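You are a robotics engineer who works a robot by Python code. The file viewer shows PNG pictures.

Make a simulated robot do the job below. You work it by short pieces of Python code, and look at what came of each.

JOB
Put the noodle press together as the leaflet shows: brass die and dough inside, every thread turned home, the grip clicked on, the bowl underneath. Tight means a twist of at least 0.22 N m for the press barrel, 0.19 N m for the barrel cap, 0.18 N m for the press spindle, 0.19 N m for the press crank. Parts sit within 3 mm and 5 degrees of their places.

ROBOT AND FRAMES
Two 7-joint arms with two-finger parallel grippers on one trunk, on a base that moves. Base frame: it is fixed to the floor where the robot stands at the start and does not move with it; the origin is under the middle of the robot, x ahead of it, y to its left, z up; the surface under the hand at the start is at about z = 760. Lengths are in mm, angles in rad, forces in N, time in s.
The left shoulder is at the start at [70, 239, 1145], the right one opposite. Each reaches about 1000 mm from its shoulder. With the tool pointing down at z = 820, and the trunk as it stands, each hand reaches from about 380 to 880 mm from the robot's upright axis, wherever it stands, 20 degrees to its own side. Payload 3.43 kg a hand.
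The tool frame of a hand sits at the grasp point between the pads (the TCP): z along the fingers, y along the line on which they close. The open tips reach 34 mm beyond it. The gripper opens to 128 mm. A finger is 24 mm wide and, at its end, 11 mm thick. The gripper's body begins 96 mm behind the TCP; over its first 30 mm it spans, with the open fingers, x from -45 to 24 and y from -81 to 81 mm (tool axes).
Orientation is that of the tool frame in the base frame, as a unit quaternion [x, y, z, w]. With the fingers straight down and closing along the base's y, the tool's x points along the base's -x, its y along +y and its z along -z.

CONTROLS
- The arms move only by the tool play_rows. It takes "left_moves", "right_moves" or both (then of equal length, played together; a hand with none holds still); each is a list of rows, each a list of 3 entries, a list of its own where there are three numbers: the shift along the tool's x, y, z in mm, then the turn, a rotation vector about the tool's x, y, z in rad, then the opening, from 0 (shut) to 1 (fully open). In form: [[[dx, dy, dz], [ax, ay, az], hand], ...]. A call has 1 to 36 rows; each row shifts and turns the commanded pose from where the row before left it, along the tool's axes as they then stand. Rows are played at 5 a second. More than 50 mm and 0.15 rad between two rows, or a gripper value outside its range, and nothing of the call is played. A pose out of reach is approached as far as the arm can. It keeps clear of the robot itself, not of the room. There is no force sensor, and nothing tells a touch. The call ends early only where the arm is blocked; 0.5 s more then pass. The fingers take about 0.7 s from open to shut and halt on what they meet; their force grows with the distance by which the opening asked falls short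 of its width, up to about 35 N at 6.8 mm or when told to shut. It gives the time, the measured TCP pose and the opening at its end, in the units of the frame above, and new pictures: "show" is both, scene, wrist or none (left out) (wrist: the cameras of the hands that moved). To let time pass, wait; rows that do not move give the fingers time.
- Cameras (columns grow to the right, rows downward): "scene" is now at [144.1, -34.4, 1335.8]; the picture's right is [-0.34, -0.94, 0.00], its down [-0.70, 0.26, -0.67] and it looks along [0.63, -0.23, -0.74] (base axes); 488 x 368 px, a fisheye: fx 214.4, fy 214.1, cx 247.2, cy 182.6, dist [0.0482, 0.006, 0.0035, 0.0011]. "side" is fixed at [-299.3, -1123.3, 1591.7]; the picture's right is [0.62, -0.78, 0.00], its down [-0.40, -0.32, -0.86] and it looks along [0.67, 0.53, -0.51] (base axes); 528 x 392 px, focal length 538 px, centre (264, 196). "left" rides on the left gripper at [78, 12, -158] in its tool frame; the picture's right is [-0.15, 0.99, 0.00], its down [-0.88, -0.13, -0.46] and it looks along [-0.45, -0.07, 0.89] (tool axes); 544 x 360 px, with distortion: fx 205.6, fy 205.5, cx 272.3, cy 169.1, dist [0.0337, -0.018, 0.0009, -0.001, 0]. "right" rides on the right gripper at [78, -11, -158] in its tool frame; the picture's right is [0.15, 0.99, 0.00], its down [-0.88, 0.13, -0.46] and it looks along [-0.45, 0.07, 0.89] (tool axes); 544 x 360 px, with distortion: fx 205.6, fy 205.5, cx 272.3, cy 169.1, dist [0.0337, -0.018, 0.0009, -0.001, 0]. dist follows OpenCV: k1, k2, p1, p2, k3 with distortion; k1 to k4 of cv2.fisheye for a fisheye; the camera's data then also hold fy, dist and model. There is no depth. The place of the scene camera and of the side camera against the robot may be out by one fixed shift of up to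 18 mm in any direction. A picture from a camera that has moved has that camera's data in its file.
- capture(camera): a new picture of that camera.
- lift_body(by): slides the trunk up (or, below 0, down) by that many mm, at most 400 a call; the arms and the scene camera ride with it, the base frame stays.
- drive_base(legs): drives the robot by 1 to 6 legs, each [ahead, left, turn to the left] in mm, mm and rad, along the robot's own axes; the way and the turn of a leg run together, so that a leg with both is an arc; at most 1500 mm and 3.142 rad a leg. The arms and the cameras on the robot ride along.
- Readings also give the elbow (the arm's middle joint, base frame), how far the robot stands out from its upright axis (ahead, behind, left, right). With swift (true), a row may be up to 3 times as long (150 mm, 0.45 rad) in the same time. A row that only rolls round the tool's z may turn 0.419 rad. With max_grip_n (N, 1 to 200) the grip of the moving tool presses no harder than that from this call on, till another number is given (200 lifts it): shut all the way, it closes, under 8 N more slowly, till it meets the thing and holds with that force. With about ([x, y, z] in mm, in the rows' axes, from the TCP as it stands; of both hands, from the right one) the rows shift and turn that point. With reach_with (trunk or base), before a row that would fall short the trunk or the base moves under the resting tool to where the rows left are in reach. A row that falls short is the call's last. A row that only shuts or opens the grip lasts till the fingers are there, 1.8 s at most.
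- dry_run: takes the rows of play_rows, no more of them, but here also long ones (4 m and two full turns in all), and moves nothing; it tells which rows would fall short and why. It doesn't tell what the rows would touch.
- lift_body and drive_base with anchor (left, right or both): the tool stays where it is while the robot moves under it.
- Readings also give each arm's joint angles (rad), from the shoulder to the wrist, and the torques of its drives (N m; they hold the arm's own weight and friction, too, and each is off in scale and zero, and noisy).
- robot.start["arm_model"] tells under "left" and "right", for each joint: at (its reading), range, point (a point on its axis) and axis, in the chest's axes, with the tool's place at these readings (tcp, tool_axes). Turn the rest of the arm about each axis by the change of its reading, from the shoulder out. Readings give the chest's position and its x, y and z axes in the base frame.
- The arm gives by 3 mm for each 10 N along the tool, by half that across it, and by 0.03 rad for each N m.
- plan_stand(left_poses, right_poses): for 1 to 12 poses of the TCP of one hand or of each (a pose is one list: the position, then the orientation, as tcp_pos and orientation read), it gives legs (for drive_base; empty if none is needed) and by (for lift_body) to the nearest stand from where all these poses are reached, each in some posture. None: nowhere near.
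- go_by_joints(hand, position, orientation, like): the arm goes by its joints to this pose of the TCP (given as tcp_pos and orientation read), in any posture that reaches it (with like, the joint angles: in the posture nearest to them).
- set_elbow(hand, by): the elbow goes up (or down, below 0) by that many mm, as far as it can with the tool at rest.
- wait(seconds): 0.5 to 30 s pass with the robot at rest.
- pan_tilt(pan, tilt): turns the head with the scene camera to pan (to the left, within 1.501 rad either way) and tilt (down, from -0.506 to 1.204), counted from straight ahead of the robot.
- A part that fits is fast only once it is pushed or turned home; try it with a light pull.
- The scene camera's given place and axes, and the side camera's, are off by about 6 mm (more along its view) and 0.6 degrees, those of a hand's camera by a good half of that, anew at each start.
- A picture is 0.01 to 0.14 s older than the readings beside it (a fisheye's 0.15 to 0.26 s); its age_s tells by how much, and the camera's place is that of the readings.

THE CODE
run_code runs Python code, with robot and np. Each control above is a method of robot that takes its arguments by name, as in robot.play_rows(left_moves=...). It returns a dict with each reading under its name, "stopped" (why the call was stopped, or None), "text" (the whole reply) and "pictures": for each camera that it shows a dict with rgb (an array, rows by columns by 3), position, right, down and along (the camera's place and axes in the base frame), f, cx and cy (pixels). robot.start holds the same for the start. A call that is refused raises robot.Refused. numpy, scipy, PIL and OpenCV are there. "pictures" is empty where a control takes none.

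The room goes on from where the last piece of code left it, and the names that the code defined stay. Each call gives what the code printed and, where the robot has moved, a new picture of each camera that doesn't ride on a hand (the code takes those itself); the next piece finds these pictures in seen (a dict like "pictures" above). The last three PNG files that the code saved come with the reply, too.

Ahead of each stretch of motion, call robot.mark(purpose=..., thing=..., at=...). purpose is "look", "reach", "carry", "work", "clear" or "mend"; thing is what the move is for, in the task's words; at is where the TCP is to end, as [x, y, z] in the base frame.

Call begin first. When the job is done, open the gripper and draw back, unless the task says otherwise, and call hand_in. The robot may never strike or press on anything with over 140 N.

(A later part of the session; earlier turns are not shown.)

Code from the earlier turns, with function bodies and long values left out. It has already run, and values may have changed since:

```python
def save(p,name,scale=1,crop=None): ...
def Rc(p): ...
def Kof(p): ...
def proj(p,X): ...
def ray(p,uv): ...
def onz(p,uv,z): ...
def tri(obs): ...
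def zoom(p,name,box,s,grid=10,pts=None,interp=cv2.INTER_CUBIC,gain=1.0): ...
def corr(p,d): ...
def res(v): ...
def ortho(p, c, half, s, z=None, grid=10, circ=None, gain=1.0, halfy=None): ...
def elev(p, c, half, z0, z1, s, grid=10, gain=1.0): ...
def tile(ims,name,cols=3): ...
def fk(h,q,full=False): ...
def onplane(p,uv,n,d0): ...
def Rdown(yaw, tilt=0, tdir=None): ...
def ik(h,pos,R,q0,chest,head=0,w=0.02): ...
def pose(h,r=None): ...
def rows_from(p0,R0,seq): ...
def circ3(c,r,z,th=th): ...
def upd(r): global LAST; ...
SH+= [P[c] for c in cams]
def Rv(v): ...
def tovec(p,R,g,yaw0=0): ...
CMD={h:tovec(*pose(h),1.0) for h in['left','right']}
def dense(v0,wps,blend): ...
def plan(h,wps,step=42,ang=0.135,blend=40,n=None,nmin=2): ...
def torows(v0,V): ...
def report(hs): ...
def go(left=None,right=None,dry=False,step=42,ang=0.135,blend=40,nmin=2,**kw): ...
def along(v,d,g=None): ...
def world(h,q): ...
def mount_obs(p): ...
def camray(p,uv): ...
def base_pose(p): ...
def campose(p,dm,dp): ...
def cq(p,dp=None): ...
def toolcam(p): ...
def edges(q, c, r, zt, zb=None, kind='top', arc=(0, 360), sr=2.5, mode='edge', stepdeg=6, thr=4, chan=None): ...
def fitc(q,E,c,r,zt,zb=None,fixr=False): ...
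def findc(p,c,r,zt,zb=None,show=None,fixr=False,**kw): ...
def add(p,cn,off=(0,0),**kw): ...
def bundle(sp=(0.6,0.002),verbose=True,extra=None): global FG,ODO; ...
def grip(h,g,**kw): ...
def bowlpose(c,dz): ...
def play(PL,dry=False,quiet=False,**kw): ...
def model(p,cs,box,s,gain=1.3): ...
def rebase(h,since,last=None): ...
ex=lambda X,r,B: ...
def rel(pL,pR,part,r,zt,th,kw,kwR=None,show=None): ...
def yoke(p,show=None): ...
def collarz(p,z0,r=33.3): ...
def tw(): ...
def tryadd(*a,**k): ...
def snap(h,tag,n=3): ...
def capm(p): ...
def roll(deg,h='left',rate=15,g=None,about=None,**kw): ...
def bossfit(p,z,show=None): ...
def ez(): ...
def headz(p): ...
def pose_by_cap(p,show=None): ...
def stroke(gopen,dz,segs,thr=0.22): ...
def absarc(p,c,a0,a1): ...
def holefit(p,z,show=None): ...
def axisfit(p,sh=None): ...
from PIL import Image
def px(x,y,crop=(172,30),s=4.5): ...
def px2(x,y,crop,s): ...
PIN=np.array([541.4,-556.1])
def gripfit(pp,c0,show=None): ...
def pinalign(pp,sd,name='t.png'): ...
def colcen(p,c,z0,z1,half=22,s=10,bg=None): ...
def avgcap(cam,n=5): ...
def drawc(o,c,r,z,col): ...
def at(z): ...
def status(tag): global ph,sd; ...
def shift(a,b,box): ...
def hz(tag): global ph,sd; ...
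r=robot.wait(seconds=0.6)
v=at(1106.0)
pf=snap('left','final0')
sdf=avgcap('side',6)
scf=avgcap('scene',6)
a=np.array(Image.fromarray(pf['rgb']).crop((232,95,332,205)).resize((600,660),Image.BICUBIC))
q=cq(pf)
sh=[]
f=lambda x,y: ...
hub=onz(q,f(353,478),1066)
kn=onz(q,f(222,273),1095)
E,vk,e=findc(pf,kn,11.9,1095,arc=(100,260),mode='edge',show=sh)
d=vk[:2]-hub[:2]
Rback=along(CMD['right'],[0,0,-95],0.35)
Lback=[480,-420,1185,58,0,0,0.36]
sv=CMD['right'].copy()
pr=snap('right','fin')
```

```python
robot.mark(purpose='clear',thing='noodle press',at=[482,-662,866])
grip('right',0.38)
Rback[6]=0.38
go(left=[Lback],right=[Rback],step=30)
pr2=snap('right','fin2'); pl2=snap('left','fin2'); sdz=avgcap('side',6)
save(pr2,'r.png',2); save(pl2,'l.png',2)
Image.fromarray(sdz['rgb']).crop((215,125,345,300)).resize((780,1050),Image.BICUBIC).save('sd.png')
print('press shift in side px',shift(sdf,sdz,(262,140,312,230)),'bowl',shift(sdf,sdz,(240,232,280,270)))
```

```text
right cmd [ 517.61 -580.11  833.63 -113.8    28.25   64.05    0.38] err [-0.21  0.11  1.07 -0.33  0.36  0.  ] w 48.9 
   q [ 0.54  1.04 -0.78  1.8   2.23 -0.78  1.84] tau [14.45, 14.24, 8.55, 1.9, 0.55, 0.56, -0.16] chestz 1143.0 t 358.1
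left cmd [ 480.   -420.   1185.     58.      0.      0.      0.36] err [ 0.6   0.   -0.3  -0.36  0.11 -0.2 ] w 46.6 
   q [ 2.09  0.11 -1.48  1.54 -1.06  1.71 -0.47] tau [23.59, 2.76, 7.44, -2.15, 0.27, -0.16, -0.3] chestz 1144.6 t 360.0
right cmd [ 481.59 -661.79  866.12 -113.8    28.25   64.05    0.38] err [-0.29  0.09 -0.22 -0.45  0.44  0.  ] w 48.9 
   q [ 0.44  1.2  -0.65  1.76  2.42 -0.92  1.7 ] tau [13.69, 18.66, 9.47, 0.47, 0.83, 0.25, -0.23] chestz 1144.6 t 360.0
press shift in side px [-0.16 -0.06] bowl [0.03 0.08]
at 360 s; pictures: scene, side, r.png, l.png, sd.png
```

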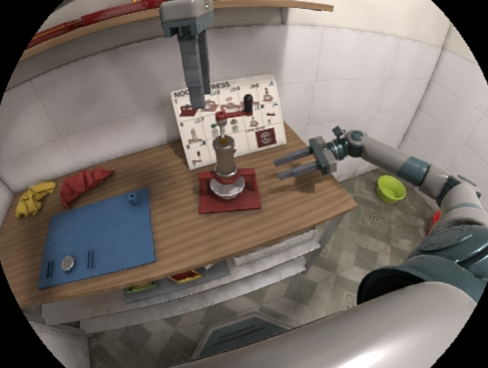

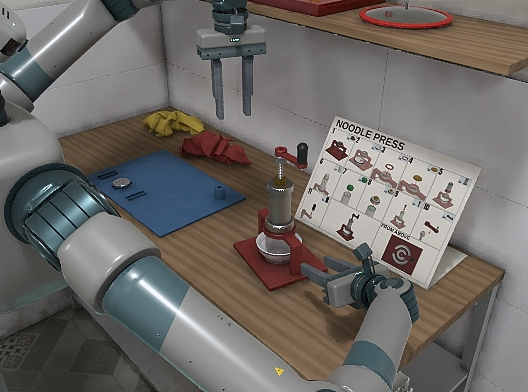

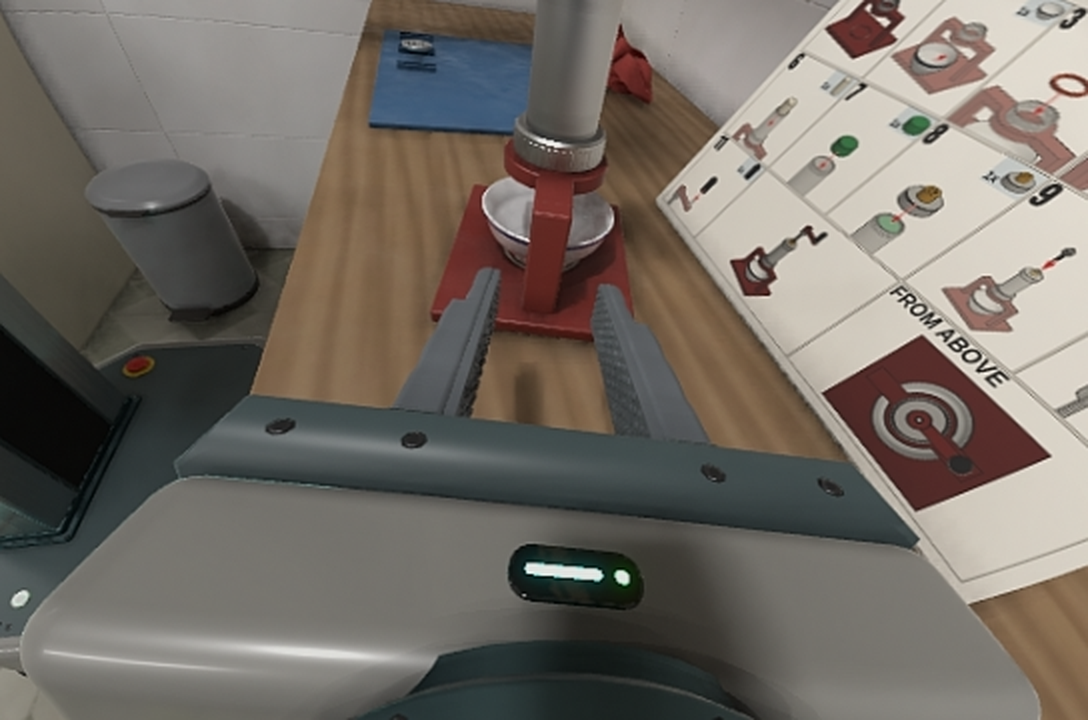

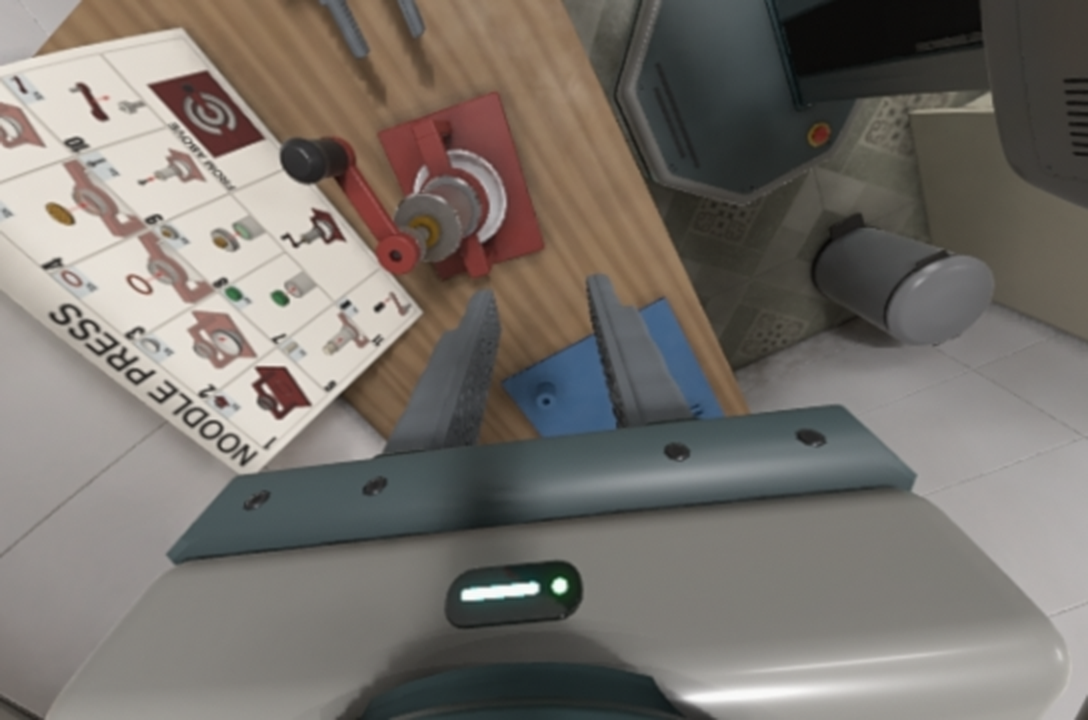

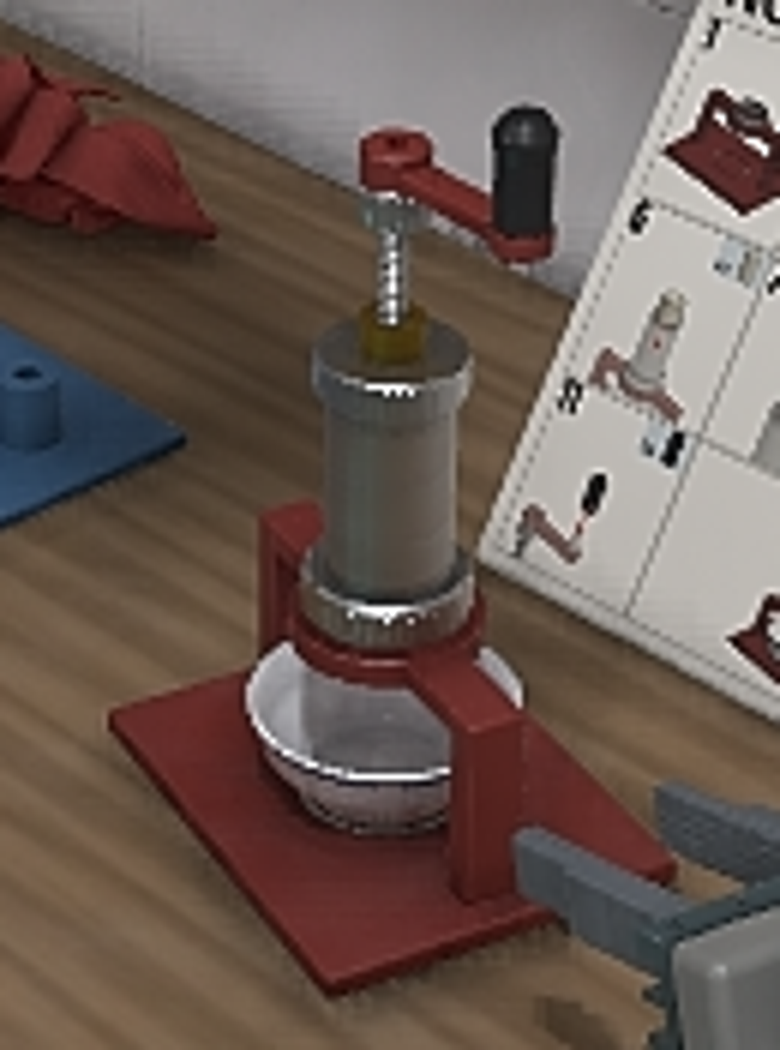

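```python
sh=[]
for z in (800,806,812,818):
    out=[]
    for pp,arc in ((pf,(-30,70)),(pl2,(-75,45)),(pr2,[(35,100),(-100,-35)])):
        try:
            E,v,e=findc(pp,[558.6,-488],52,z,arc=arc,mode='down',sr=3.5,show=sh if z==812 else None); out.append(np.round(v,1))
        except Exception as ex: out.append(str(ex)[:30])
    print(z,out)
tile([np.array(s) for s in sh],'t.png',3)
first=[p for p in SH if p.get('tag')=='c0r'][0]
print('bowl shift in right cam since crank start (px)',shift(first,pr,(228,92,322,148)))
```

```text
800 [array([ 561.3, -484.6,   59.4]), array([ 562.5, -489.2,   57.9]), array([ 558. , -488.4,   50.4])]
806 [array([ 560.3, -486.4,   58.4]), array([ 561. , -489.1,   57.3]), array([ 566.9, -469.8,   59.7])]
812 [array([ 559.6, -487.7,   58. ]), array([ 559.4, -488.9,   56.5]), array([ 562.2, -479.3,   57.8])]
818 [array([ 558.7, -489.2,   57.2]), array([ 558. , -488.8,   55.9]), array([ 557.5, -488.9,   56. ])]
bowl shift in right cam since crank start (px) [-0.   -0.15]
at 360 s; pictures: t.png
```

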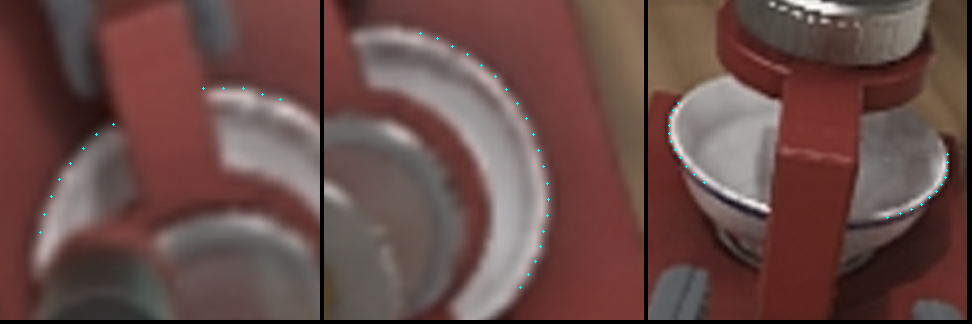

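Request:
hand_in()

```text
Handed in.
```

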